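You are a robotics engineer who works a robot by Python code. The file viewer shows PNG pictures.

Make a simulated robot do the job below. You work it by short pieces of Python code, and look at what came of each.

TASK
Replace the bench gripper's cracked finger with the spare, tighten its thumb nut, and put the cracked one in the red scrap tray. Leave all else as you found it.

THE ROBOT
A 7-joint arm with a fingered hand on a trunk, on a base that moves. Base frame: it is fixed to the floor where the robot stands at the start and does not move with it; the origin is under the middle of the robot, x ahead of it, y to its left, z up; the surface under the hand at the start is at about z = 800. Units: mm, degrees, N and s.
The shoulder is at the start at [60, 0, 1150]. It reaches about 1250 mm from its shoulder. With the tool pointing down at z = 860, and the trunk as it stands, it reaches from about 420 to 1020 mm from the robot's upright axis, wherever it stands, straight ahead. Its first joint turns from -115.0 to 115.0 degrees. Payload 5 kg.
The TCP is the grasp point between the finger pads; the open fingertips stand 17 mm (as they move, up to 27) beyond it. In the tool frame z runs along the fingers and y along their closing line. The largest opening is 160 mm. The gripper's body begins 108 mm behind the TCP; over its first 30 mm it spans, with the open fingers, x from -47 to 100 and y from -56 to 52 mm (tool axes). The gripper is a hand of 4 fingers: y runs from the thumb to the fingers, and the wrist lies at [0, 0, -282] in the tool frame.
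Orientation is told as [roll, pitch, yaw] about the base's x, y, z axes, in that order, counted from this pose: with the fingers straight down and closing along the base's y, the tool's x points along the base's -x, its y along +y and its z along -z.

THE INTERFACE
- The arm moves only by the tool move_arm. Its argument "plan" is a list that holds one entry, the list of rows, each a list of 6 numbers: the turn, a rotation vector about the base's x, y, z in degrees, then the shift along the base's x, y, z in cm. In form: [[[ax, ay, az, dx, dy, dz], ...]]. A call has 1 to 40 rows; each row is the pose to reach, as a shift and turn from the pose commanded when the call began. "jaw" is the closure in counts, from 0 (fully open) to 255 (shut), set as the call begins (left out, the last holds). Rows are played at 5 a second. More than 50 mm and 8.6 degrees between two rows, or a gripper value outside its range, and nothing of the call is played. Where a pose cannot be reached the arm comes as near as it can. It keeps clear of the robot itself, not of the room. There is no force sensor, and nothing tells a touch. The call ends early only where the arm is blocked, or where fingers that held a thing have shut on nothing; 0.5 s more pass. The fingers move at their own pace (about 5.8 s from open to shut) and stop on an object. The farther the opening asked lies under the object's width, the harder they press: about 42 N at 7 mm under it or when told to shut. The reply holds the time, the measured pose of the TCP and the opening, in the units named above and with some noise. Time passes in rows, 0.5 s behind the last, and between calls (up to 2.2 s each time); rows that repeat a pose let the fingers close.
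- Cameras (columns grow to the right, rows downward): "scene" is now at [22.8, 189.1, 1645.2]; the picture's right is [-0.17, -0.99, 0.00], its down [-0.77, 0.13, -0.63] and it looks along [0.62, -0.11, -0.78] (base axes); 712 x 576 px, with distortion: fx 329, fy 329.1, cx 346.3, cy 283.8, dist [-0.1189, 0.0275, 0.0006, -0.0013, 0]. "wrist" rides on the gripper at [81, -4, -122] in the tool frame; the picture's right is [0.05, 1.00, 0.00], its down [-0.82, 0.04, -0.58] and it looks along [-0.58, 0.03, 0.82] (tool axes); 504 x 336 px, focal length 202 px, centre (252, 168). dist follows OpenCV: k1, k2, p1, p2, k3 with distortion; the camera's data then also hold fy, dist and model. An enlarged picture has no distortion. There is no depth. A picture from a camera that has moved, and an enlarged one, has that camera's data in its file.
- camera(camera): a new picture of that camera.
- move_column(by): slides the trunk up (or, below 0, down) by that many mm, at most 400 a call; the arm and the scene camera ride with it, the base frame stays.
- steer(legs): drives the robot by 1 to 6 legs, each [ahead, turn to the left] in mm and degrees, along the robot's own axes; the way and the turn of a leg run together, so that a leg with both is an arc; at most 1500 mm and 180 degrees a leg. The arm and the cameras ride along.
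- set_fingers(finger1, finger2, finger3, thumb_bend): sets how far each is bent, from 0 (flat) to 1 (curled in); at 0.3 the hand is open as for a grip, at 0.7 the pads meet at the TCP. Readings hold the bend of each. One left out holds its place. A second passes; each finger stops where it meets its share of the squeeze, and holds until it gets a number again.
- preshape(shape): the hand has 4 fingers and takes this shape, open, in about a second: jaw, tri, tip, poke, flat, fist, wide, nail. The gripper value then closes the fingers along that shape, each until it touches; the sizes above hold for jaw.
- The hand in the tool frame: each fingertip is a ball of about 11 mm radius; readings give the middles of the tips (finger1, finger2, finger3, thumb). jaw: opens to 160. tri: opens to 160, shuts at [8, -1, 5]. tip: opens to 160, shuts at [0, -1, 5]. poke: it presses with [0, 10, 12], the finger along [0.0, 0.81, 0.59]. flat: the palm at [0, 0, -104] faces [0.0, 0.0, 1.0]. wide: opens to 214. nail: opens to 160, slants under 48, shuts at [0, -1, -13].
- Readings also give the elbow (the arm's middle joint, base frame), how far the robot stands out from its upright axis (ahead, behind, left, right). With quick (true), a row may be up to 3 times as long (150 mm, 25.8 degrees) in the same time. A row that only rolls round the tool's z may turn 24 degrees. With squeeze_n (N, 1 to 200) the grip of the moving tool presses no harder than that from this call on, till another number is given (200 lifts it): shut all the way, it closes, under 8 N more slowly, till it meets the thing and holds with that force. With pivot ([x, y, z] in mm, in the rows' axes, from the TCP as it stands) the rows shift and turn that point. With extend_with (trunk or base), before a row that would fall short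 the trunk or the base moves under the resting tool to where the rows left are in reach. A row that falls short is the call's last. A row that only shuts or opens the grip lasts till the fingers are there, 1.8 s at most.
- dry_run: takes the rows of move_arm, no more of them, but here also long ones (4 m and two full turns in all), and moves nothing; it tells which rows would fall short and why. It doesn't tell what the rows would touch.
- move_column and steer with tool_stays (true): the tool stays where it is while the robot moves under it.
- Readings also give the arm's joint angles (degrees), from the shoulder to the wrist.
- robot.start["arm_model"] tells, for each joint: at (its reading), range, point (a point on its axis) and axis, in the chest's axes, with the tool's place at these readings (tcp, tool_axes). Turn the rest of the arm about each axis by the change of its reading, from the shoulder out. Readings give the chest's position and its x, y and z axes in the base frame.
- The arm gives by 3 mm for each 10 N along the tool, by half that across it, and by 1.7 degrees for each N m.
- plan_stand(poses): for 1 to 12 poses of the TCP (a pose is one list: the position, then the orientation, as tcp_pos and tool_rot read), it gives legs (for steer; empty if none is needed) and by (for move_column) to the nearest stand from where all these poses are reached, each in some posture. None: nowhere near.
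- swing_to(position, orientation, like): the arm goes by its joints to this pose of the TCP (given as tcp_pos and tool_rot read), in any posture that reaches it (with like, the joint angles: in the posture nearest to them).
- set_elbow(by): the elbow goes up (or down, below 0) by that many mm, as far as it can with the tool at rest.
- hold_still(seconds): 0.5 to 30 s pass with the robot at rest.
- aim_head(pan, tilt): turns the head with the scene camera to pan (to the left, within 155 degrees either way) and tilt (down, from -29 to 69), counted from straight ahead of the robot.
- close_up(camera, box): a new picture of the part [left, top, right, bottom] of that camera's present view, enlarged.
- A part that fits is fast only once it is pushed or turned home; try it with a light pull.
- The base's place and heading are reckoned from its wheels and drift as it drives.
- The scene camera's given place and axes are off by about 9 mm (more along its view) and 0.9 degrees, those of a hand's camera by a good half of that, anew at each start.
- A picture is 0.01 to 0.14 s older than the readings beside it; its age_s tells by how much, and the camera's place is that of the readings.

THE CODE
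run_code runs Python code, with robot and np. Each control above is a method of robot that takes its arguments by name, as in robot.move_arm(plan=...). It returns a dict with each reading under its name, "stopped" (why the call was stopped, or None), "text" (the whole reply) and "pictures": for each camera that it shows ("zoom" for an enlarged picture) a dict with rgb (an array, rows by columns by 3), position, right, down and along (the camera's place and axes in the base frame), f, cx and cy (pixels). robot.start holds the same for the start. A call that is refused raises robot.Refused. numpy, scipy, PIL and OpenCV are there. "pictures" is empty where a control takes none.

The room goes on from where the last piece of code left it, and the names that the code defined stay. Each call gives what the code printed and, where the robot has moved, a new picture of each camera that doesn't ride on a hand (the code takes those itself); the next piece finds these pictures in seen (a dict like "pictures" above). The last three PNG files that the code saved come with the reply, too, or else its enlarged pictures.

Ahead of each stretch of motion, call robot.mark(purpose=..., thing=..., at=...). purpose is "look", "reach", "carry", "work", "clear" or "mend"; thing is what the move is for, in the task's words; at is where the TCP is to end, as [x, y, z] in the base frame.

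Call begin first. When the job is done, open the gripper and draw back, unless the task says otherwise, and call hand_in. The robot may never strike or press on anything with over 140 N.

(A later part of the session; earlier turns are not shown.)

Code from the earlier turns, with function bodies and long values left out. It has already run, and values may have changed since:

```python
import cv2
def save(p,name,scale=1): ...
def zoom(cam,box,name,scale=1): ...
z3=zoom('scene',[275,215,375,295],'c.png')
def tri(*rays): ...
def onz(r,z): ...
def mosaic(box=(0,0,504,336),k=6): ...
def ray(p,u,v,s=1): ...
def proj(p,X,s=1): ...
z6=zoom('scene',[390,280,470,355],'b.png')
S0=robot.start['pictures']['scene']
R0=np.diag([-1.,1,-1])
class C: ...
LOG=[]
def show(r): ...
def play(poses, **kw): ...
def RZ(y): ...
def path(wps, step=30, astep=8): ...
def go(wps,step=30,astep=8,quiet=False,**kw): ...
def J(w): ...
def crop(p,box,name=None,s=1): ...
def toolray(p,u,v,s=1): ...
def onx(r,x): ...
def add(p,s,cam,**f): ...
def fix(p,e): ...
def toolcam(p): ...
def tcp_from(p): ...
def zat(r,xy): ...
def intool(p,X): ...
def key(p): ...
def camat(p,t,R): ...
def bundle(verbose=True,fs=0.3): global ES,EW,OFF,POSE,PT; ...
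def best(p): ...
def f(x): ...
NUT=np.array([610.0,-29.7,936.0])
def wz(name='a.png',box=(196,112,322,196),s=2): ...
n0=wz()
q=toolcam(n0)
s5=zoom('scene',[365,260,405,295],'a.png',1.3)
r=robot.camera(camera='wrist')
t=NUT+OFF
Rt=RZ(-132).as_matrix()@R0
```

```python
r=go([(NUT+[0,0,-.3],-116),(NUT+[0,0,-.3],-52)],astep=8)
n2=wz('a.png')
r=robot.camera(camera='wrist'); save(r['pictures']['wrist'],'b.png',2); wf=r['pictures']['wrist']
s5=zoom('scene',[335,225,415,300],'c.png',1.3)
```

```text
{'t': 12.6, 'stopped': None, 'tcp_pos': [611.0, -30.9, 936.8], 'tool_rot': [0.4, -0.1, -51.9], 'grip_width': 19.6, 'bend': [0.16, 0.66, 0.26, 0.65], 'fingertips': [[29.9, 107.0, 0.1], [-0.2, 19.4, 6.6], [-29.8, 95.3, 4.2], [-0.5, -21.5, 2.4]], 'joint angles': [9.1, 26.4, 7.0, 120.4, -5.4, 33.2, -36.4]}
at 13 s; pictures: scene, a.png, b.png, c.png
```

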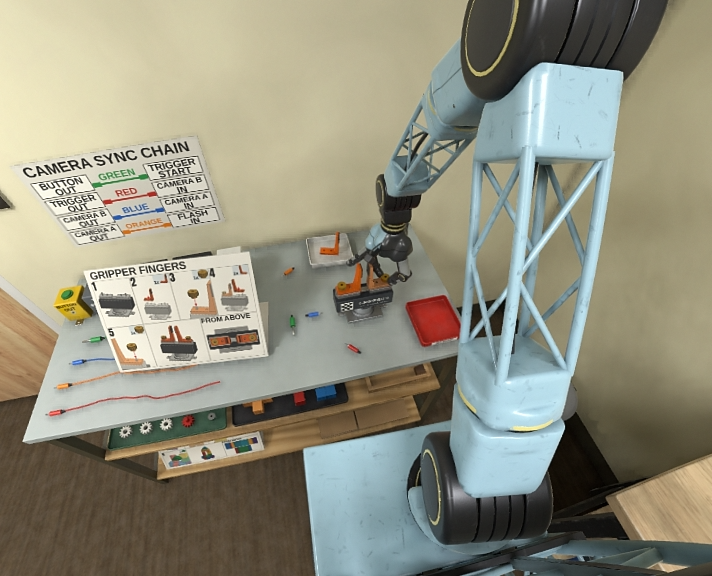

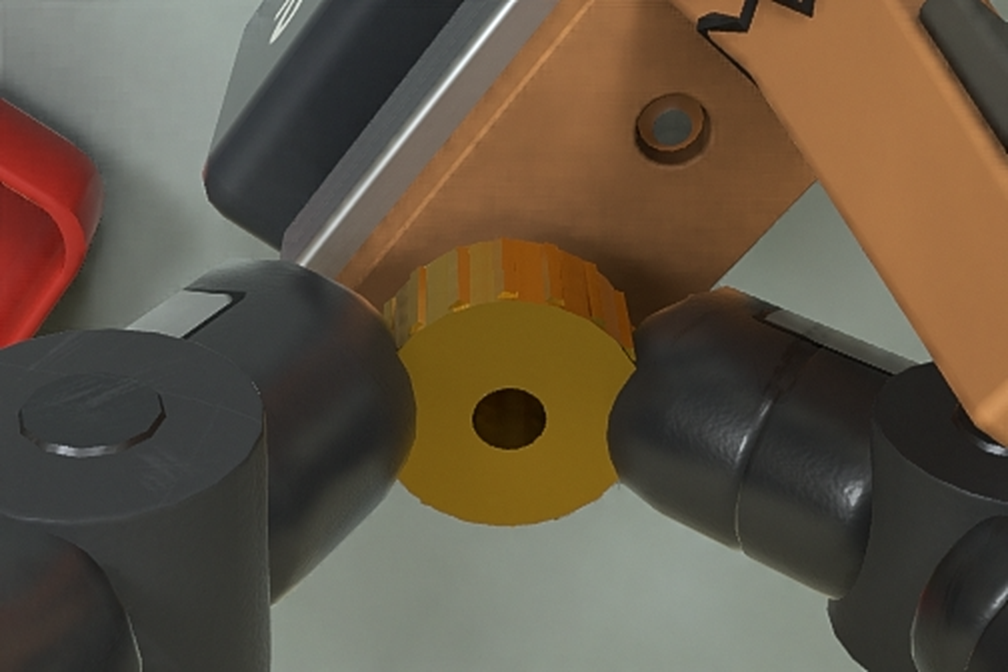

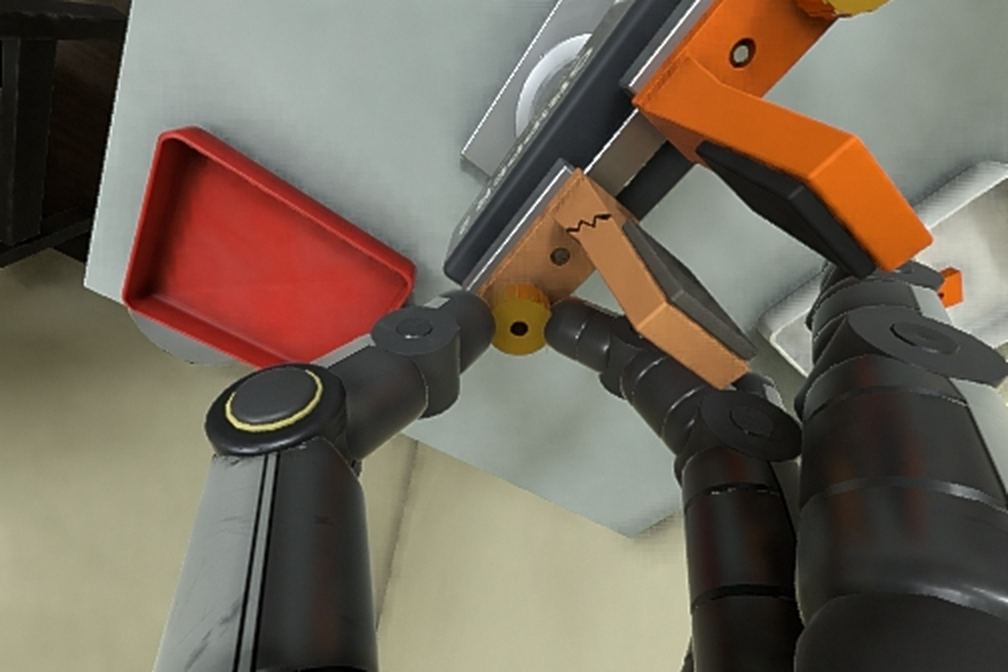

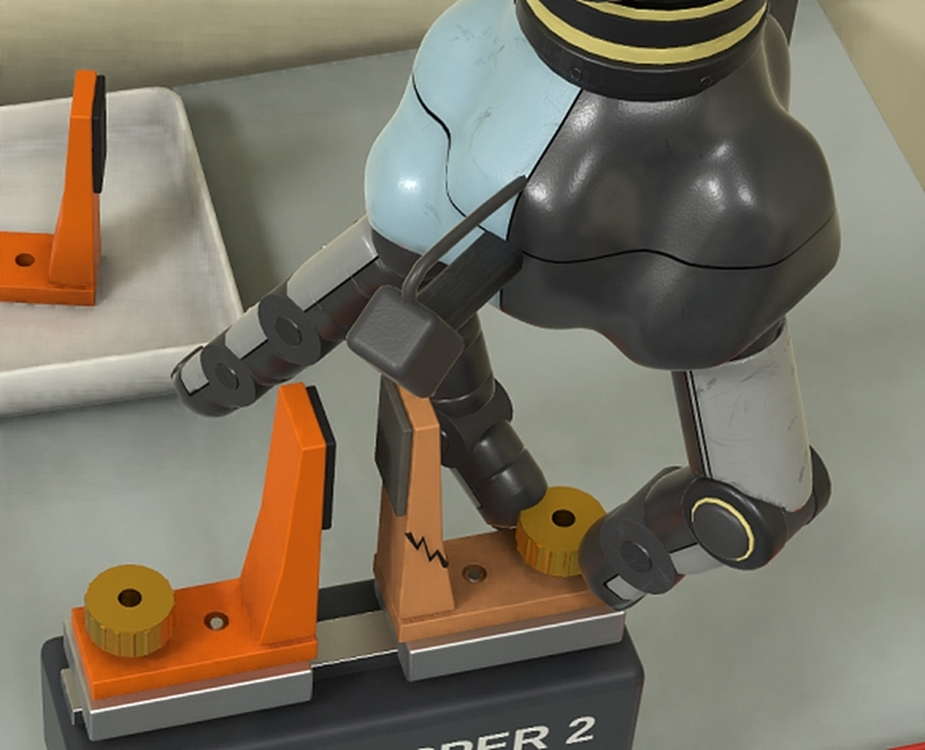

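```python
def cam_cmd(p): return fix(camat(p,C.pos+OFF,C.rot),EW)
t=C.pos+OFF; Rt=C.rot.as_matrix()@R0
for n,a,b in [('f1 j2',(917,337),(286,328)),('f1 j3',(897,266),(226,376)),('th j2',(275,398),(719,530))]:
    X,e=tri(ray(cam_cmd(wf),*a,2),ray(fix(s5,ES),*b,1.3)); print(n,X,e,Rt.T@(X-t))
for yaw in (-52,-46,-42):
    Rt=RZ(yaw).as_matrix()@R0
    print(yaw,{k:Rt.T@(PT[k]-t) for k in ('tRfo','tRfi','tLfi','tLfo')})
print(proj(cam_cmd(n2),[PT['pinR'],PT['nutR']],2))
```

```text
f1 j2 [640.96  45.78 992.6 ] [0.3, 0.3] [ 40.13  71.82 -57.74]
f1 j3 [655.49  59.3  961.68] [0.43, 0.43] [ 41.84  91.59 -26.82]
th j2 [554.25 -53.76 988.47] [0.75, 0.75] [ 15.08 -57.79 -53.61]
-52 {'tRfo': array([ 30.02,  34.78, -63.04]), 'tRfi': array([ 35.6 ,  38.45, -62.09]), 'tLfi': array([ 55.63,  52.43, -62.92]), 'tLfo': array([ 61.15,  56.24, -62.73])}
-46 {'tRfo': array([ 26.22,  37.73, -63.04]), 'tRfi': array([ 31.38,  41.96, -62.09]), 'tLfi': array([ 49.85,  57.96, -62.92]), 'tLfo': array([ 54.93,  62.32, -62.73])}
-42 {'tRfo': array([ 23.53,  39.46, -63.04]), 'tRfi': array([ 28.38,  44.05, -62.09]), 'tLfi': array([ 45.68,  61.29, -62.92]), 'tLfo': array([ 50.45,  66.  , -62.73])}
[[670.11 124.16]
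 [506.51 413.69]]
at 13 s; pictures: none, as the robot has not moved
```

```python
YA,YB=-133,-46
def hole(p,c=(509,415),rad=70):
    im=p['rgb'].astype(float); g=im[...,0]+im[...,1]
    u,v=int(c[0]/2),int(c[1]/2); k=rad//2
    sub=g[v-k:v+k,u-k:u+k]; th=0.72*np.median(sub)
    m=(sub<th).astype(np.uint8); n,lab,st,ce=cv2.connectedComponentsWithStats(cv2.morphologyEx(m,cv2.MORPH_CLOSE,np.ones((7,7),np.uint8)))
    i=1+np.argmax(st[1:,4]); ys,xs=np.nonzero(lab==i); h=cv2.convexHull(np.c_[xs,ys].astype(np.int32)); M=cv2.moments(h)
    return (np.array([M['m10'],M['m01']])/M['m00']+[u-k,v-k]+.5)*2-.5
def montage(ps,name='a.png',cols=2,s=1):
    ims=[p['rgb'] for p in ps]
    while len(ims)%cols: ims.append(np.zeros_like(ims[0]))
    save({'rgb':np.vstack([np.hstack(ims[i:i+cols]) for i in range(0,len(ims),cols)])},name,s)
def brief(r): print(r['t'],r['tcp_pos'],r['tool_rot'],r['grip_width'],r['bend'],r['stopped'])
ST=[]
def unscrew(z,lift=2.0):
    P=np.array([NUT[0],NUT[1],z])
    r=go([(C.pos,C.yaw),(P,YA)],astep=18,jaw=J(33),quiet=True); brief(r); a=wz(None)
    r=go([(P,YA),(P+[0,0,lift],YB)],astep=13,jaw=J(14),squeeze_n=20,quiet=True); brief(r); b=wz(None)
    ST.append((z,a,b)); print('hole',hole(a),hole(b)); return a,b
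a,b=unscrew(934.0); montage([n0,n2,a,b],s=1.3); print(hole(n0),hole(n2))
```

```text
15.7 [610.6, -31.1, 933.5] [0.0, -0.4, -132.9] 34.3 [0.02, 0.62, 0.02, 0.62] None
18.4 [610.6, -28.8, 933.3] [-0.1, -0.2, -45.5] 20.8 [0.27, 0.66, 0.24, 0.64] None
hole [500.41 426.63] [502.95 426.19]
[508.66 412.94] [508.92 418.42]
at 18 s; pictures: scene, a.png
```

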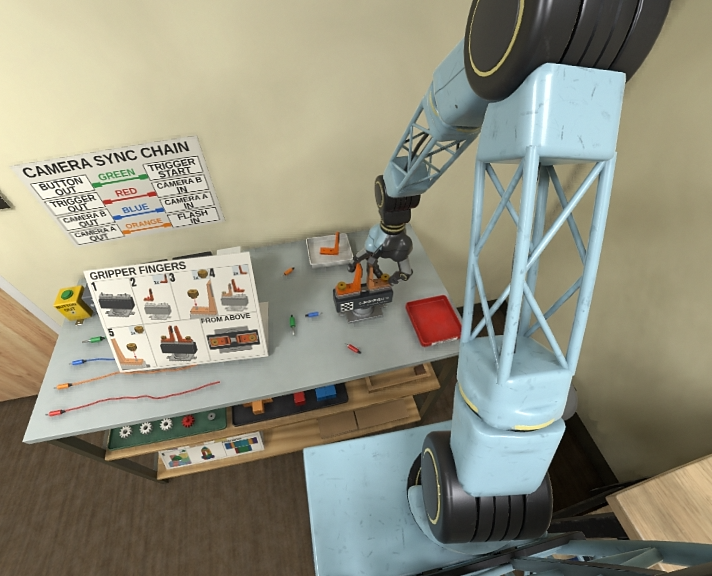

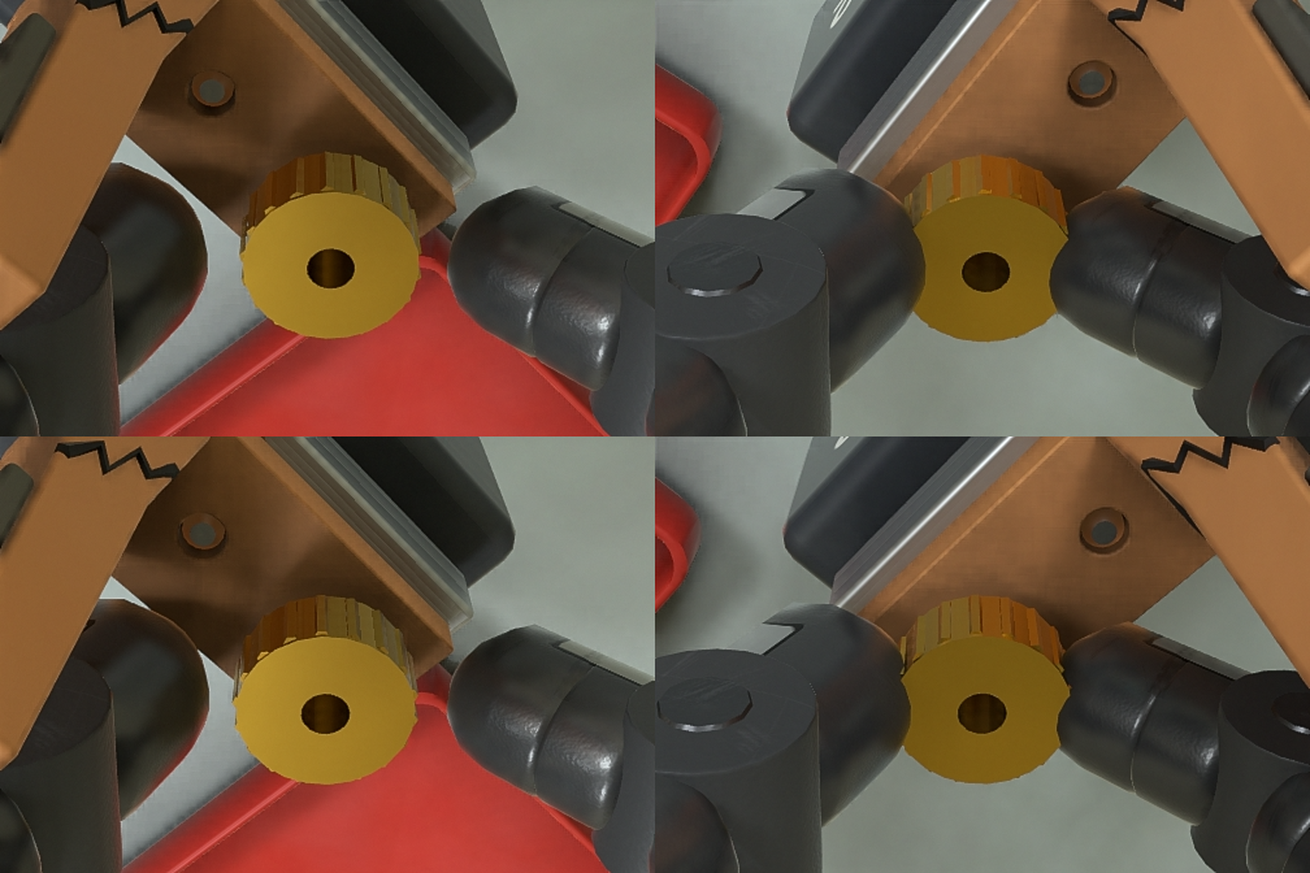

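```python
def match(ref,p,c,k=40,sr=30):
    u,v=int(c[0]/2),int(c[1]/2); k//=2
    T=ref['rgb'][v-k:v+k,u-k:u+k]; y0=max(0,v-k-sr); x0=max(0,u-k-sr); S=p['rgb'][y0:v+k+sr,x0:u+k+sr]
    up=lambda a: cv2.resize(cv2.cvtColor(a,cv2.COLOR_RGB2GRAY),None,fx=4,fy=4,interpolation=cv2.INTER_CUBIC)
    m=cv2.matchTemplate(up(S),up(T),cv2.TM_CCOEFF_NORMED); _,sc,_,l=cv2.minMaxLoc(m)
    return np.array([l[0]/4+x0-(u-k),l[1]/4+y0-(v-k)])*2,round(sc,2)
PA,PB=(311,148),(691,146)
def rep(a,b):
    da,sa=match(ST[0][1],a,PA); db,sb=match(ST[0][2],b,PB)
    print('pin shift A',da,sa,'B',db,sb,'hand up at B %.1f'%(-db[1]/4.3),'nut up at A %.1f at B %.1f'%((hole(a)-hole(ST[0][1]))[1]/6.2-da[1]/4.3,(hole(b)-hole(ST[0][2]))[1]/6.2-db[1]/4.3))
a,b=unscrew(934.3); rep(a,b); montage([a,b],s=1.3)
```

```text
20.9 [610.1, -30.5, 933.0] [-0.1, 0.0, -133.3] 35.2 [0.02, 0.62, 0.02, 0.61] None
23.6 [610.3, -28.8, 933.8] [0.0, -0.2, -45.5] 21.3 [0.19, 0.66, 0.23, 0.65] None
hole [504.26 436.65] [505.08 424.41]
pin shift A [ 2.5 11. ] 0.81 B [2. 8.] 0.72 hand up at B -1.9 nut up at A -0.9 at B -2.1
at 24 s; pictures: scene, a.png
```

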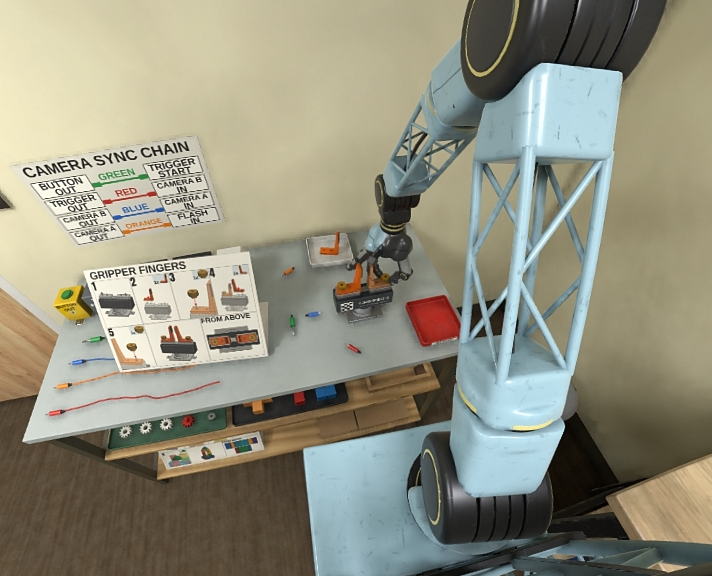

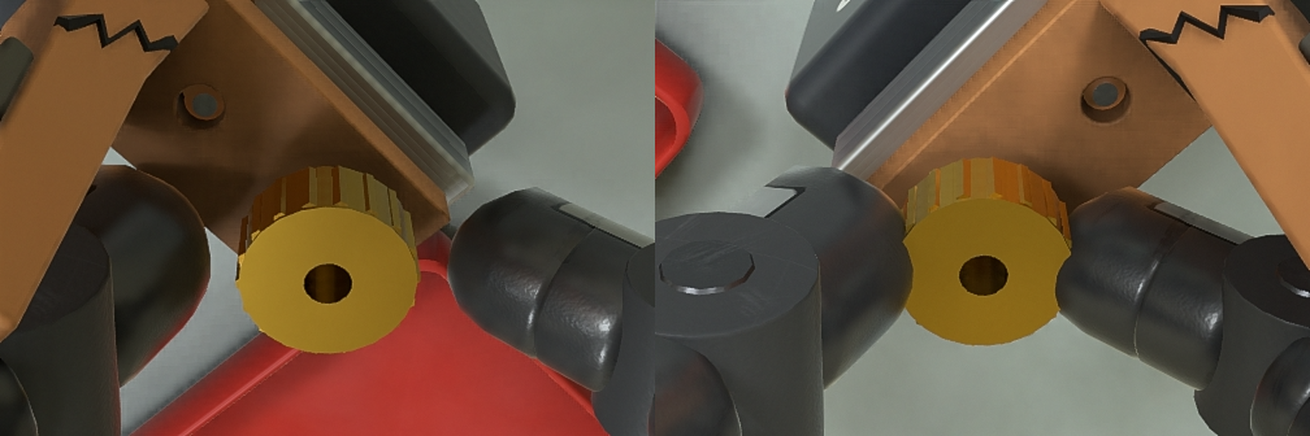

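```python
PA,PB=(770,185),(225,180)
def rep(a,b):
    da,sa=match(ST[0][1],a,PA,60); db,sb=match(ST[0][2],b,PB,60)
    print('body shift A',da,sa,'B',db,sb,'hole shift',hole(a)-hole(ST[0][1]),hole(b)-hole(ST[0][2]))
rep(a,b)
a,b=unscrew(936.0,2.5); rep(a,b); montage([a,b],s=1.3)
s6=zoom('scene',[365,260,405,295],'b.png',1.0)
```

```text
body shift A [1.  7.5] 1.0 B [ 3.5 -2. ] 1.0 hole shift [ 3.84 10.02] [ 2.14 -1.78]
26.0 [610.0, -31.1, 934.7] [-0.2, 0.0, -133.3] 35.1 [0.02, 0.62, 0.02, 0.61] None
28.7 [610.4, -29.2, 936.3] [-0.2, -0.1, -45.7] 22.9 [0.27, 0.66, 0.27, 0.65] None
hole [503.38 425.5 ] [506.41 419.13]
body shift A [0.  2.5] 1.0 B [ 7.5 -3.5] 1.0 hole shift [ 2.97 -1.13] [ 3.47 -7.06]
at 29 s; pictures: scene, a.png, b.png
```

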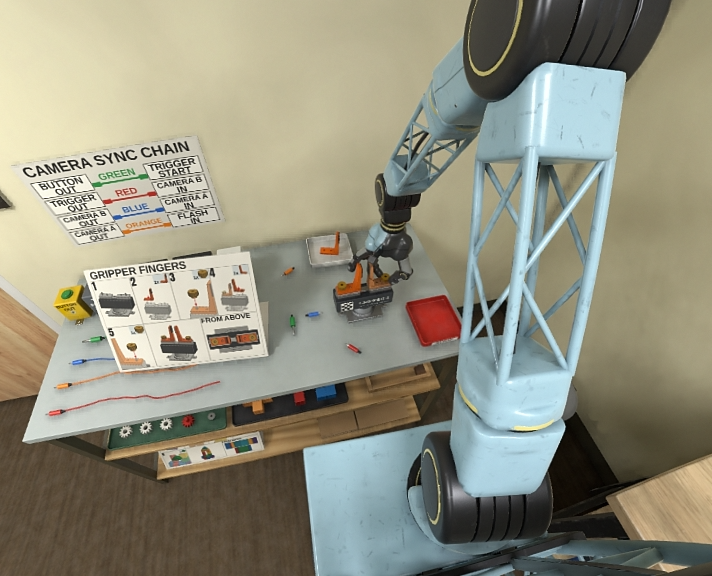

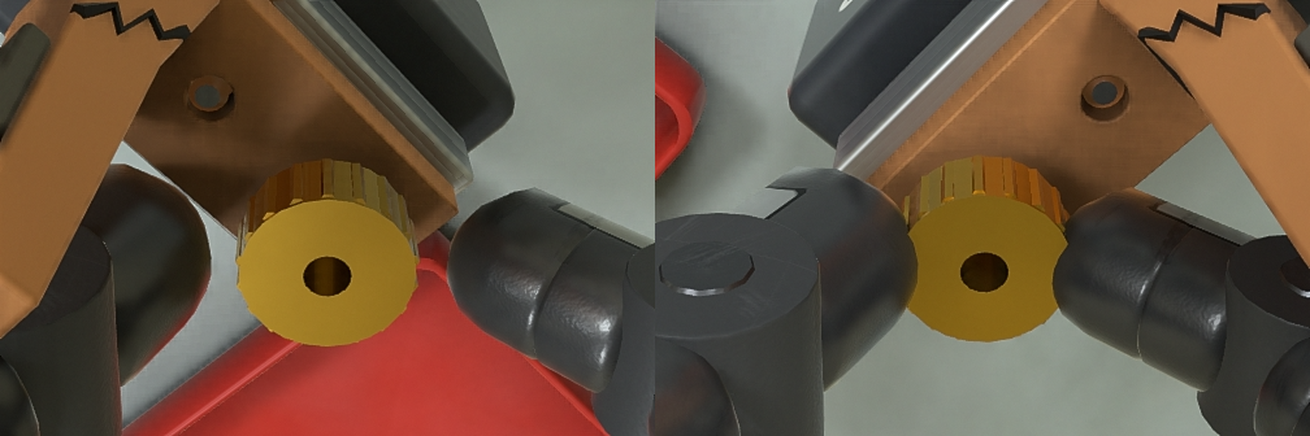

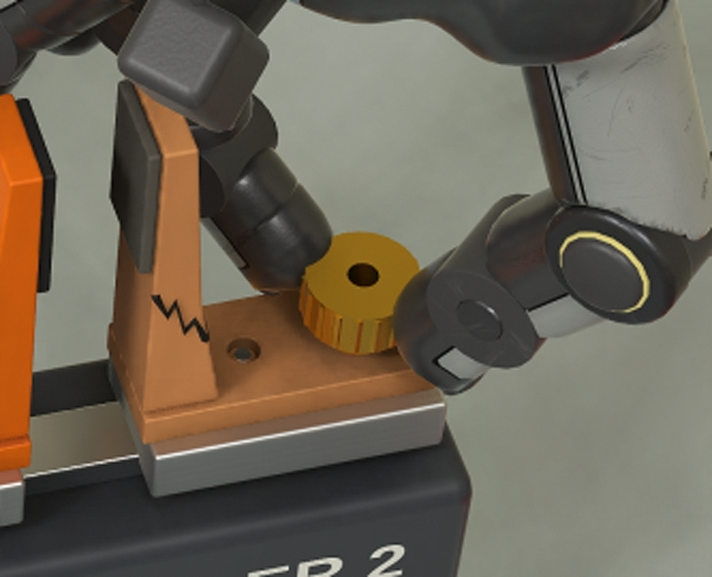

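```python
def nutz(name=None):
    p=robot.close_up(camera='scene',box=[365,260,405,295])['pictures']['zoom']
    if name: save(p,name)
    q=fix(p,ES); im=p['rgb'].astype(float)
    d,sc=match(s6,p,(2*150,2*470),80)   # slide corner as the fixed reference
    d=d/2
    h=(hole(p,(2*(362+d[0]),2*(266+d[1])),60)+.5)/2-.5-d
    X=zat(ray(fix(s6,ES),*h),PT['nutR'][:2]); print('ref shift',d,sc,'hole',h,'nut',X-PT['nutR']); return X[2]-PT['nutR'][2]
nutz(); print(proj(fix(s6,ES),[PT['pinR'],PT['nutR']]))
```

```text
ref shift [0. 0.] 1.0 hole [362.76 274.67] nut [0.01 0.04 0.84]
[[242.59 353.37]
 [362.26 277.37]]
at 29 s; pictures: 152_zoom.png
```

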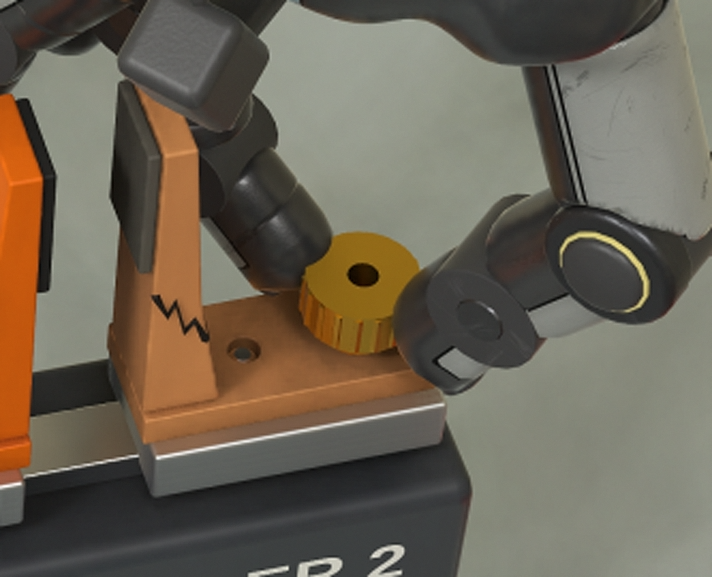

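```python
Mx=mosaic((252,56,504,280),k=3)
im=Mx['rgb'].copy()
q=fix(camat(Mx,C.pos+OFF+[0,0,-1.5],C.rot),EW)
for k in ('tRno','tRni','tRfo','tRfi','tLni','tLno','tLfo','tLfi','pinR'):
    u,v=proj(q,PT[k]); cv2.circle(im,(int(round(u)),int(round(v))),2,(0,255,255),-1)
save({'rgb':im},'a.png',1.5)
```

```text
at 29 s; pictures: a.png
```

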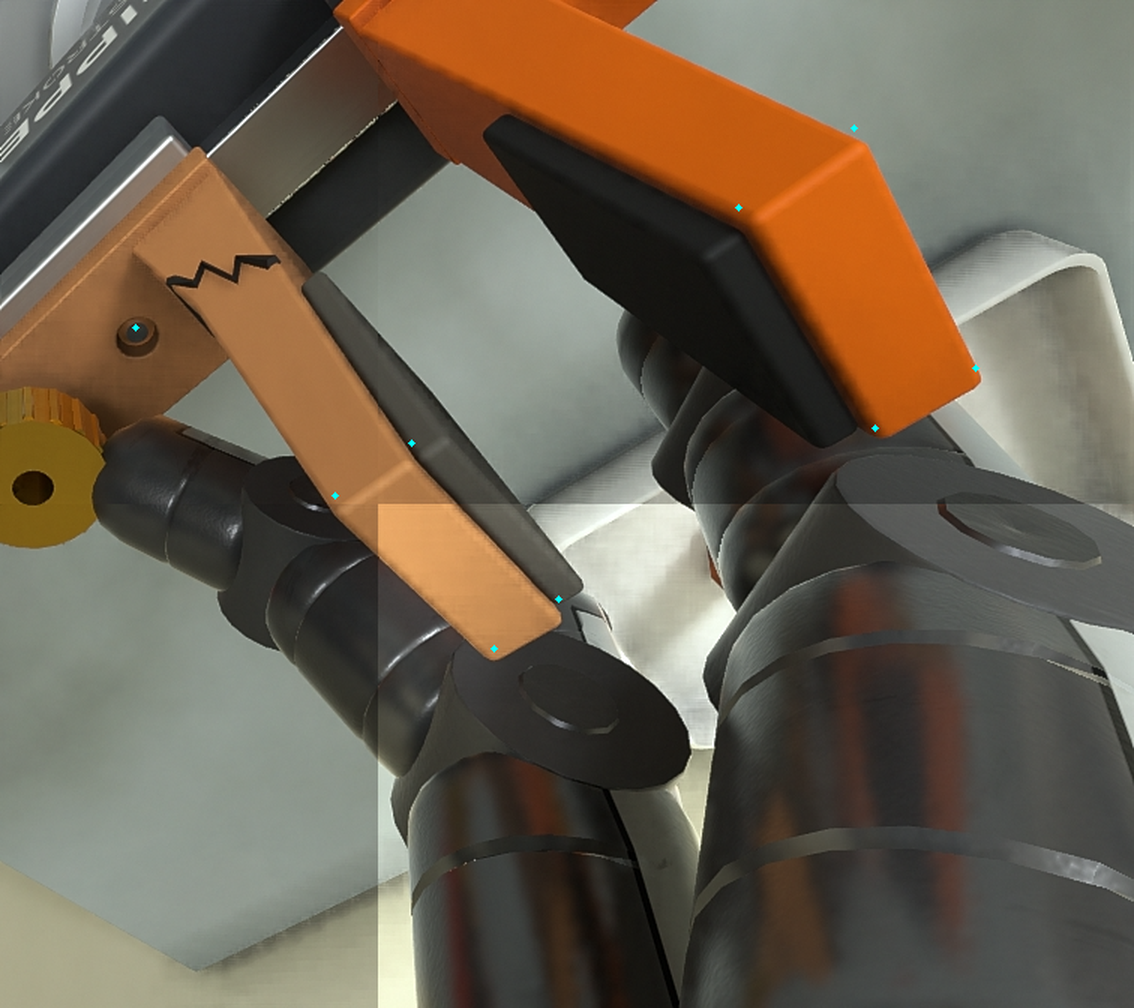

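```python
YA,YB=-131,-47
turned=80+3*87; h=0.84; H=[(turned,h)]
def strokes(n):
    global turned,h
    ps=[]
    for i in range(n):
        a,b=unscrew(934.6+h,2.5); ps+=[a,b]; turned+=YB-YA
        h2=nutz('b.png'); H.append((turned,h2)); jump=h2-h; h=h2
        if jump>0.65 or jump<0.03 or LOG[-1][2]['stopped']: print('change',jump); break
    montage(ps[-4:],s=1.1); print(H)
strokes(4)
```

```text
31.3 [610.9, -29.0, 934.7] [-0.2, -0.3, -131.2] 33.2 [0.03, 0.62, 0.02, 0.62] None
34.2 [610.2, -29.8, 935.9] [0.0, -0.2, -46.9] 20.7 [0.27, 0.66, 0.27, 0.65] None
hole [502.72 428.95] [505.72 420.77]
ref shift [-0.25  0.25] 0.99 hole [362.23 274.28] nut [0.06 0.15 0.94]
36.7 [609.9, -30.1, 935.9] [-0.1, -0.2, -131.4] 34.8 [0.02, 0.62, 0.01, 0.62] None
39.6 [610.3, -29.7, 936.3] [-0.2, 0.0, -46.9] 20.9 [0.26, 0.66, 0.17, 0.65] None
hole [504.74 434.09] [504.23 421.26]
ref shift [-1.  1.] 0.98 hole [362.65 273.47] nut [0.03 0.09 1.21]
42.1 [610.1, -29.0, 935.4] [-0.3, 0.2, -131.5] 35.1 [0.01, 0.62, 0.01, 0.61] None
45.2 [609.2, -28.5, 935.5] [0.1, -0.3, -46.7] 19.9 [0.28, 0.66, 0.26, 0.65] None
hole [502.86 427.78] [506.9  428.12]
ref shift [-1.75  3.75] 0.99 hole [363.19 272.71] nut [0.   0.01 1.48]
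47.7 [609.9, -30.3, 936.2] [-0.3, 0.1, -131.1] 35.0 [0.01, 0.62, 0.02, 0.61] None
50.3 [610.2, -29.0, 936.4] [0.0, -0.3, -46.6] 20.8 [0.24, 0.66, 0.28, 0.65] None
hole [502.29 428.08] [506.15 423.  ]
ref shift [-1.75  3.75] 0.99 hole [363.45 271.81] nut [-0.01 -0.02  1.77]
[(341, 0.84), (425, np.float64(0.9377524032314568)), (509, np.float64(1.2139075151884526)), (593, np.float64(1.4777269188283526)), (677, np.float64(1.7725289455659095))]
at 50 s; pictures: scene, b.png, a.png
```

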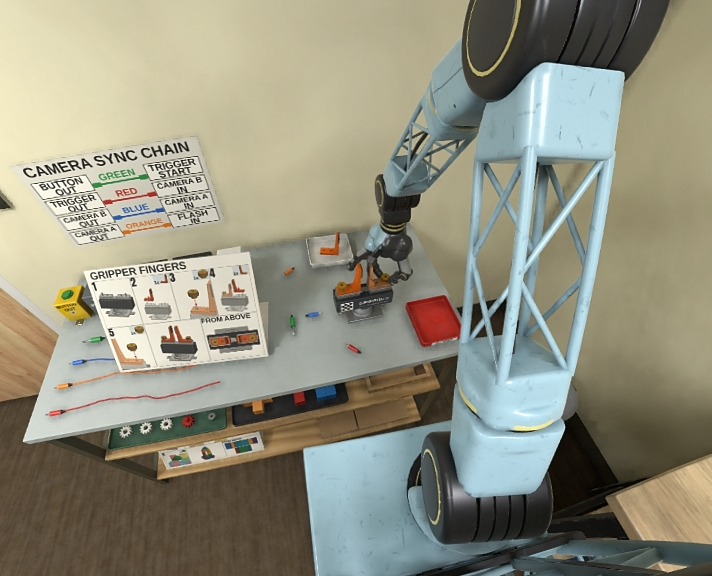

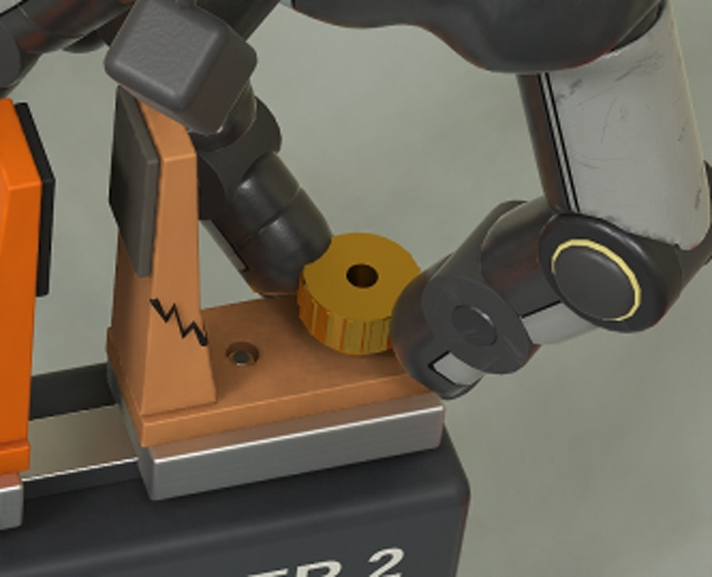

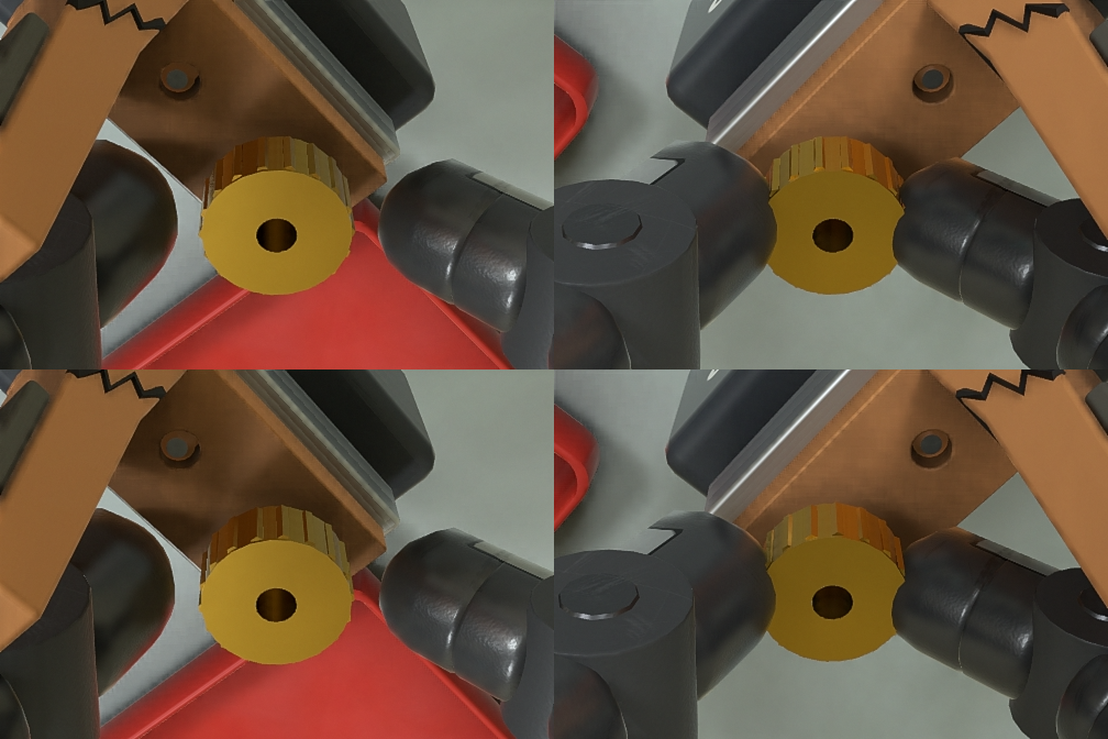

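```python
strokes(6)
```

```text
52.8 [610.2, -29.1, 936.5] [-0.1, -0.2, -131.4] 34.7 [0.02, 0.62, 0.02, 0.61] None
55.4 [610.0, -29.0, 936.8] [-0.1, 0.2, -46.6] 21.0 [0.27, 0.66, 0.27, 0.65] None
hole [505.4  426.05] [506.09 425.  ]
ref shift [-1.5   4.25] 1.0 hole [363.45 271.19] nut [-0.   -0.    1.97]
57.9 [609.8, -29.2, 936.7] [-0.4, -0.1, -131.2] 33.0 [0.02, 0.62, 0.04, 0.62] None
60.6 [609.9, -29.2, 936.8] [-0.2, -0.2, -46.5] 20.4 [0.26, 0.66, 0.27, 0.65] None
hole [509.87 428.31] [508.45 425.96]
ref shift [-2.5  4. ] 0.99 hole [363.7  270.34] nut [-0.01 -0.03  2.25]
63.1 [608.8, -29.9, 937.2] [-0.3, 0.1, -130.9] 35.2 [0.02, 0.62, 0.02, 0.61] None
65.7 [609.5, -29.7, 938.5] [-0.2, 0.0, -46.7] 21.7 [0.26, 0.66, 0.27, 0.65] None
hole [506.75 424.06] [502.16 414.81]
ref shift [-1.25  2.25] 1.0 hole [363.21 270.01] nut [0.03 0.08 2.33]
68.4 [609.7, -30.3, 936.5] [-0.1, 0.3, -131.1] 35.0 [0.03, 0.62, 0.02, 0.61] None
71.1 [610.3, -30.1, 937.6] [0.0, 0.1, -46.7] 20.6 [0.24, 0.66, 0.2, 0.65] None
hole [501.45 428.31] [505.58 426.25]
ref shift [-0.75  2.25] 1.0 hole [363.22 269.11] nut [0.04 0.1  2.62]
73.6 [610.4, -30.0, 937.0] [0.1, -0.2, -131.5] 33.7 [0.01, 0.62, 0.02, 0.62] None
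76.5 [610.2, -28.7, 937.6] [0.0, 0.0, -46.9] 20.2 [0.26, 0.66, 0.25, 0.65] None
hole [502.83 434.08] [505.27 425.45]
ref shift [0.  2.5] 0.99 hole [362.89 268.48] nut [0.07 0.18 2.8 ]
79.0 [609.4, -30.6, 936.7] [-0.1, 0.0, -131.2] 35.2 [0.03, 0.62, 0.02, 0.61] None
81.7 [611.2, -28.5, 937.1] [0.1, -0.1, -46.9] 21.4 [0.27, 0.66, 0.25, 0.65] None
hole [500.89 426.85] [506.36 423.98]
ref shift [-2.    1.75] 0.99 hole [364.07 267.33] nut [-0.01 -0.02  3.22]
[(341, 0.84), (425, np.float64(0.9377524032314568)), (509, np.float64(1.2139075151884526)), (593, np.float64(1.4777269188283526)), (677, np.float64(1.7725289455659095)), (761, np.float64(1.9687312468671507)), (845, np.float64(2.2486072091317055)), (929, np.float64(2.333749406024026)), (1013, np.float64(2.6178479282737044)), (1097, np.float64(2.8009102581179377)), (1181, np.float64(3.217711461128033))]
at 82 s; pictures: scene, b.png, a.png
```

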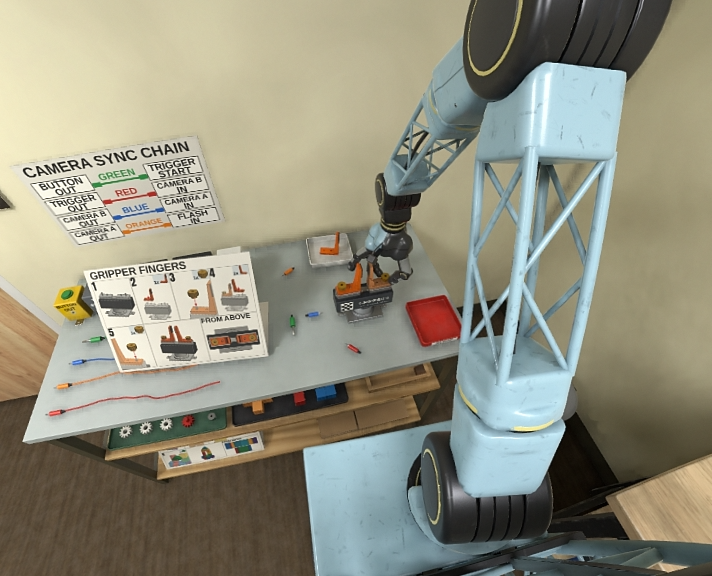

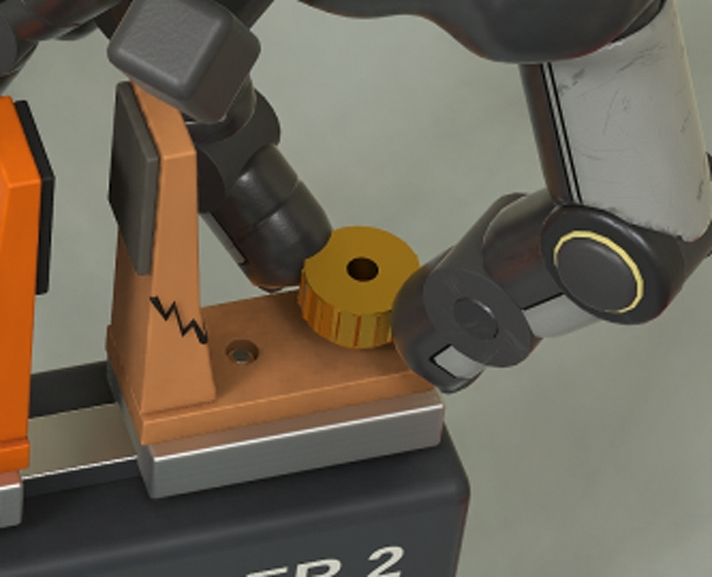

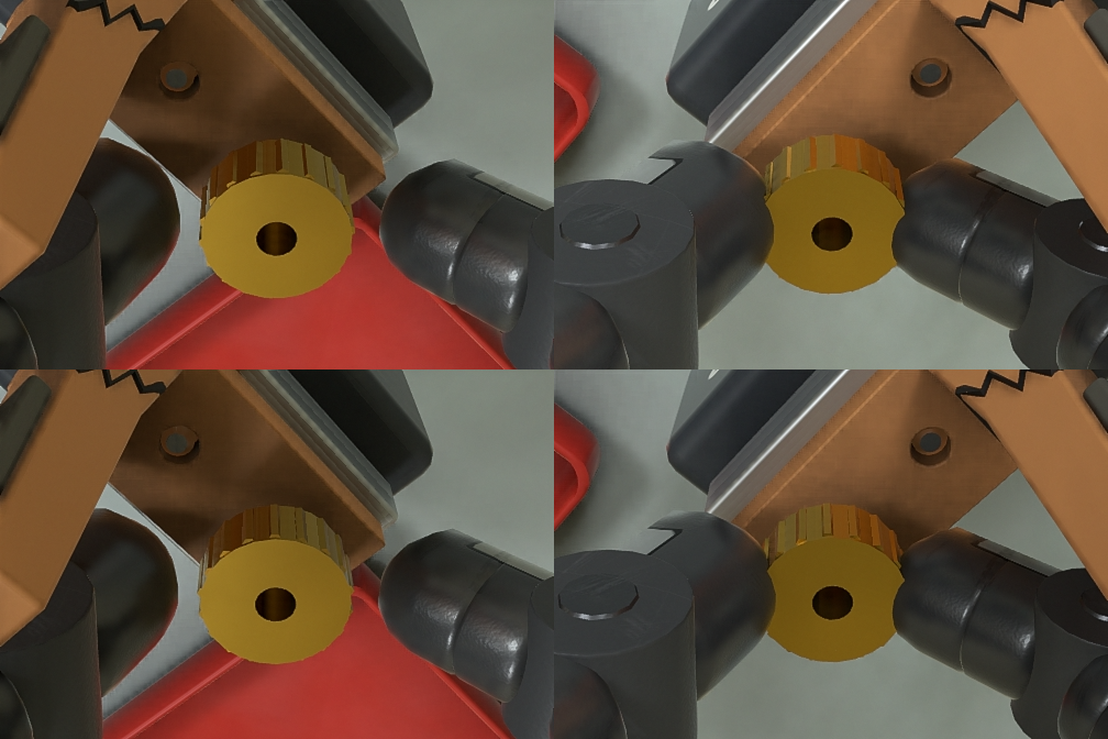

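```python
strokes(8)
```

```text
84.2 [608.7, -31.2, 937.6] [-0.1, 0.1, -131.1] 34.2 [0.02, 0.62, 0.01, 0.61] None
87.1 [609.5, -30.3, 938.5] [-0.1, -0.2, -46.7] 21.2 [0.25, 0.66, 0.24, 0.65] None
hole [502.34 425.28] [508.43 415.13]
ref shift [-1.5  2. ] 1.0 hole [363.9  266.74] nut [0.01 0.03 3.39]
89.6 [609.5, -30.1, 938.2] [0.1, 0.1, -131.2] 33.5 [0.03, 0.62, 0.01, 0.62] None
92.2 [609.8, -30.6, 939.1] [0.1, 0.0, -46.7] 20.3 [0.18, 0.66, 0.26, 0.65] None
hole [502.24 430.93] [503.97 421.13]
ref shift [-1.25  1.75] 0.99 hole [364.07 265.89] nut [0.01 0.02 3.67]
94.7 [611.6, -30.1, 937.4] [-0.1, 0.1, -131.5] 35.3 [0.02, 0.62, 0.02, 0.61] None
97.4 [610.6, -29.3, 938.6] [0.0, 0.0, -46.7] 21.5 [0.26, 0.66, 0.27, 0.65] None
hole [502.36 430.39] [508.82 424.47]
ref shift [-0.75  2.5 ] 0.99 hole [363.35 265.56] nut [0.06 0.17 3.74]
99.9 [609.7, -29.4, 938.0] [-0.1, -0.3, -131.4] 33.0 [0.01, 0.62, 0.01, 0.62] None
102.7 [610.5, -29.8, 938.0] [-0.2, 0.0, -46.5] 21.1 [0.26, 0.66, 0.26, 0.65] None
hole [499.03 426.46] [504.22 425.09]
ref shift [-1.    3.25] 0.98 hole [363.92 264.68] nut [0.03 0.09 4.05]
105.2 [610.9, -30.0, 940.2] [-0.5, 0.0, -131.3] 35.0 [0.01, 0.62, 0.02, 0.61] None
107.9 [610.6, -29.3, 939.5] [0.0, -0.2, -46.5] 22.1 [0.27, 0.66, 0.24, 0.64] None
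hole [499.02 424.17] [501.53 421.23]
ref shift [-0.25  3.5 ] 0.98 hole [364.4  263.89] nut [0.01 0.02 4.32]
110.3 [610.5, -30.3, 938.9] [-0.3, 0.2, -131.5] 34.4 [0.01, 0.62, 0.02, 0.61] None
112.8 [611.2, -29.4, 939.7] [-0.1, -0.3, -46.5] 23.5 [0.24, 0.66, 0.27, 0.64] None
hole [500.84 426.67] [503.41 420.34]
ref shift [-0.25  2.5 ] 0.99 hole [363.63 263.27] nut [0.07 0.18 4.48]
115.3 [610.4, -29.7, 939.2] [-0.3, 0.1, -131.5] 33.5 [0.02, 0.62, 0.02, 0.61] None
118.0 [610.4, -31.2, 940.0] [0.0, -0.3, -46.8] 19.5 [0.26, 0.66, 0.27, 0.65] None
hole [505.41 428.5 ] [509.82 418.77]
ref shift [0.   0.25] 0.99 hole [363.82 262.63] nut [0.06 0.16 4.69]
120.5 [610.0, -31.3, 940.2] [-0.1, 0.0, -131.4] 35.0 [0.03, 0.62, 0.03, 0.61] None
123.1 [609.3, -30.1, 941.4] [-0.3, -0.1, -46.9] 20.8 [0.18, 0.66, 0.22, 0.65] None
hole [508.33 423.65] [506.42 430.48]
ref shift [-1.5  0.5] 0.99 hole [369.17 254.06] nut [-0.24 -0.64  7.61]
change 2.925879187088526
[(341, 0.84), (425, np.float64(0.9377524032314568)), (509, np.float64(1.2139075151884526)), (593, np.float64(1.4777269188283526)), (677, np.float64(1.7725289455659095)), (761, np.float64(1.9687312468671507)), (845, np.float64(2.2486072091317055)), (929, np.float64(2.333749406024026)), (1013, np.float64(2.6178479282737044)), (1097, np.float64(2.8009102581179377)), (1181, np.float64(3.217711461128033)), (1265, np.float64(3.394428802962011)), (1349, np.float64(3.6701181757950962)), (1433, np.float64(3.7424159532815793)), (1517, np.float64(4.0469344925974156)), (1601, np.float64(4.315199696933973)), (1685, np.float64(4.478139872618499)), (1769, np.float64(4.687389399515496)), (1853, np.float64(7.613268586604022))]
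at 123 s; pictures: scene, b.png, a.png
```

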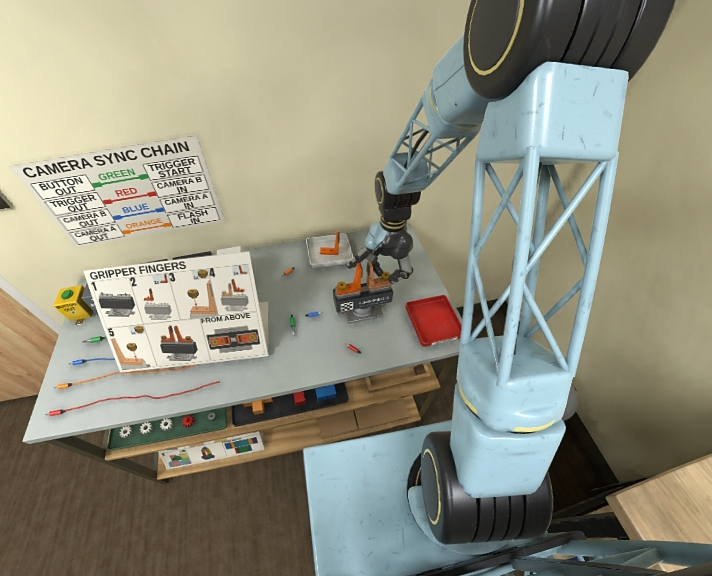

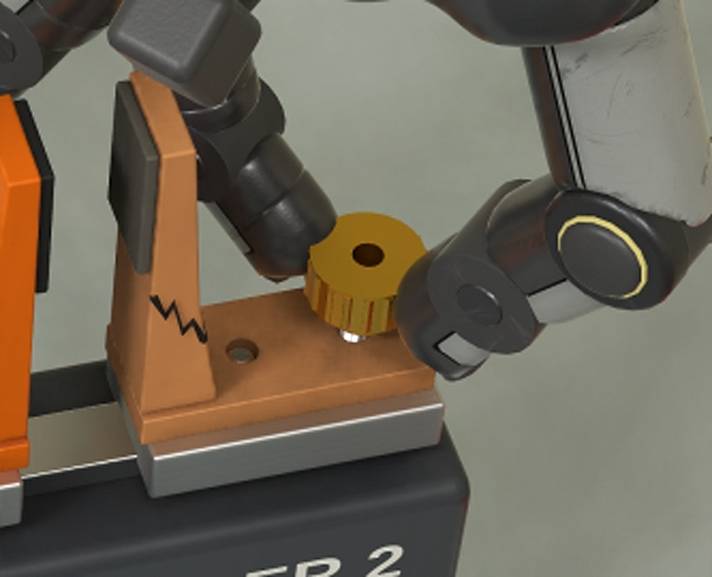

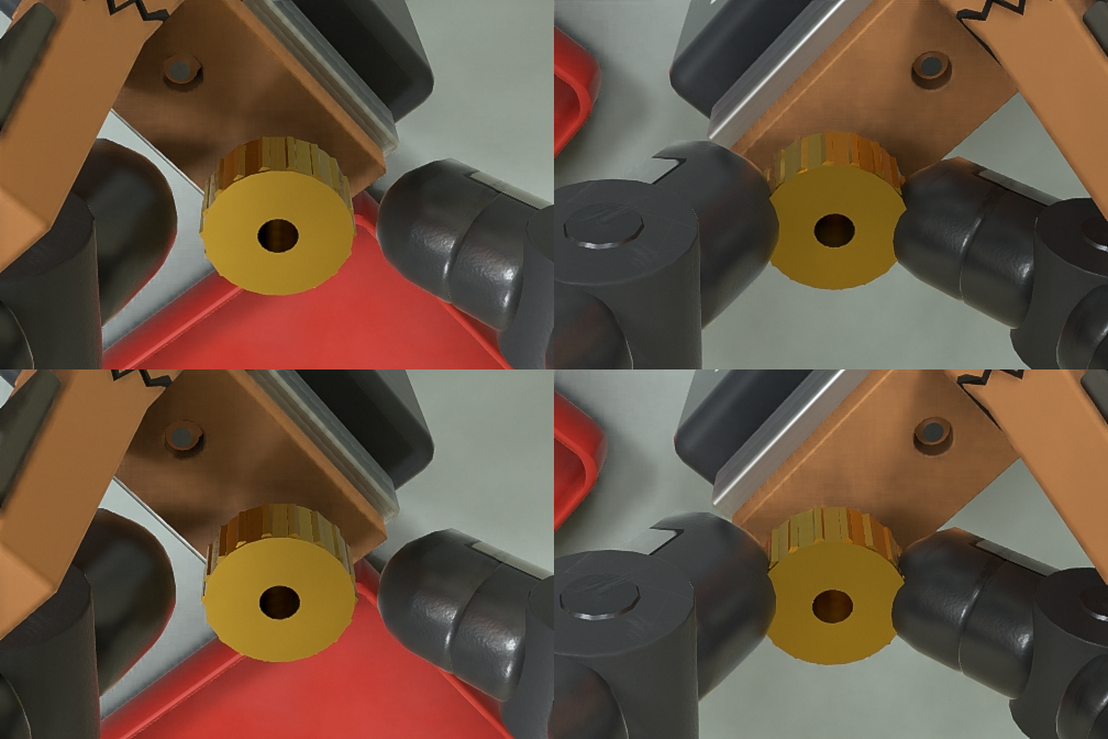

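```python
def sray(u,v,p=None):
    p=p or S0
    K=np.array([[329,0,346.3],[0,329.1,283.8],[0,0,1]]); x,y=cv2.undistortPoints(np.array([[[u,v]]],float),K,np.array([-0.1189,0.0275,0.0006,-0.0013,0]))[0,0]
    q=fix(p,ES); d=q['along']+x*q['right']+y*q['down']; return q['position'],d/np.linalg.norm(d)
for n,uv in {'red plug':(353,348),'table far right':(411,224),'blue':(313,314)}.items(): print(n,onz(sray(*uv),800))
for uv in [(226,172),(512,140),(558,315),(257,357)]: print('white',onz(ray(fix(z3,ES),*uv),820))
for uv in [(170,170),(470,115),(295,480),(548,430)]: print('red',onz(ray(fix(z6,ES),*uv),820))
NUTFREE=(C.pos.copy(),ST[-1])
PARK=np.array([745,-90,817.5])
robot.mark(purpose='carry',thing='thumb nut',at=PARK.tolist())
r=go([(C.pos+[0,0,16],-47,8),((650,-70,975),-47,20),((725,-90,940),-20,25),((745,-90,870),0,25),((745,-90,828),0,15)])
p1=wz('a.png'); print(hole(p1))
uv=proj(fix(S0,ES),PARK); print(uv)
s7=zoom('scene',[int(uv[0])-25,int(uv[1])-20,int(uv[0])+25,int(uv[1])+20],'b.png',1.3)
```

```text
red plug [473.83  86.46 800.  ]
table far right [ 970.33 -239.41  800.  ]
blue [610.55 186.44 800.  ]
white [933.49 173.97 820.  ]
white [932.54  23.91 820.  ]
white [803.4   23.66 820.  ]
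white [800.52 171.67 820.  ]
red [ 589.96 -104.    820.  ]
red [ 596.08 -235.67  820.  ]
red [ 443.48 -108.83  820.  ]
red [ 447.63 -210.12  820.  ]
{'t': 126.5, 'stopped': None, 'tcp_pos': [745.3, -90.0, 827.8], 'tool_rot': [-0.3, 0.1, 0.0], 'grip_width': 20.8, 'bend': [0.18, 0.66, 0.22, 0.65], 'fingertips': [[30.2, 102.8, 2.3], [0.4, 19.0, 5.9], [-30.2, 99.7, 3.2], [0.5, -21.9, 3.1]], 'joint angles': [18.7, 47.6, 15.6, 98.5, -19.8, 36.7, -81.9]}
[506.41 429.45]
[389.16 266.65]
at 126 s; pictures: scene, a.png, b.png
```

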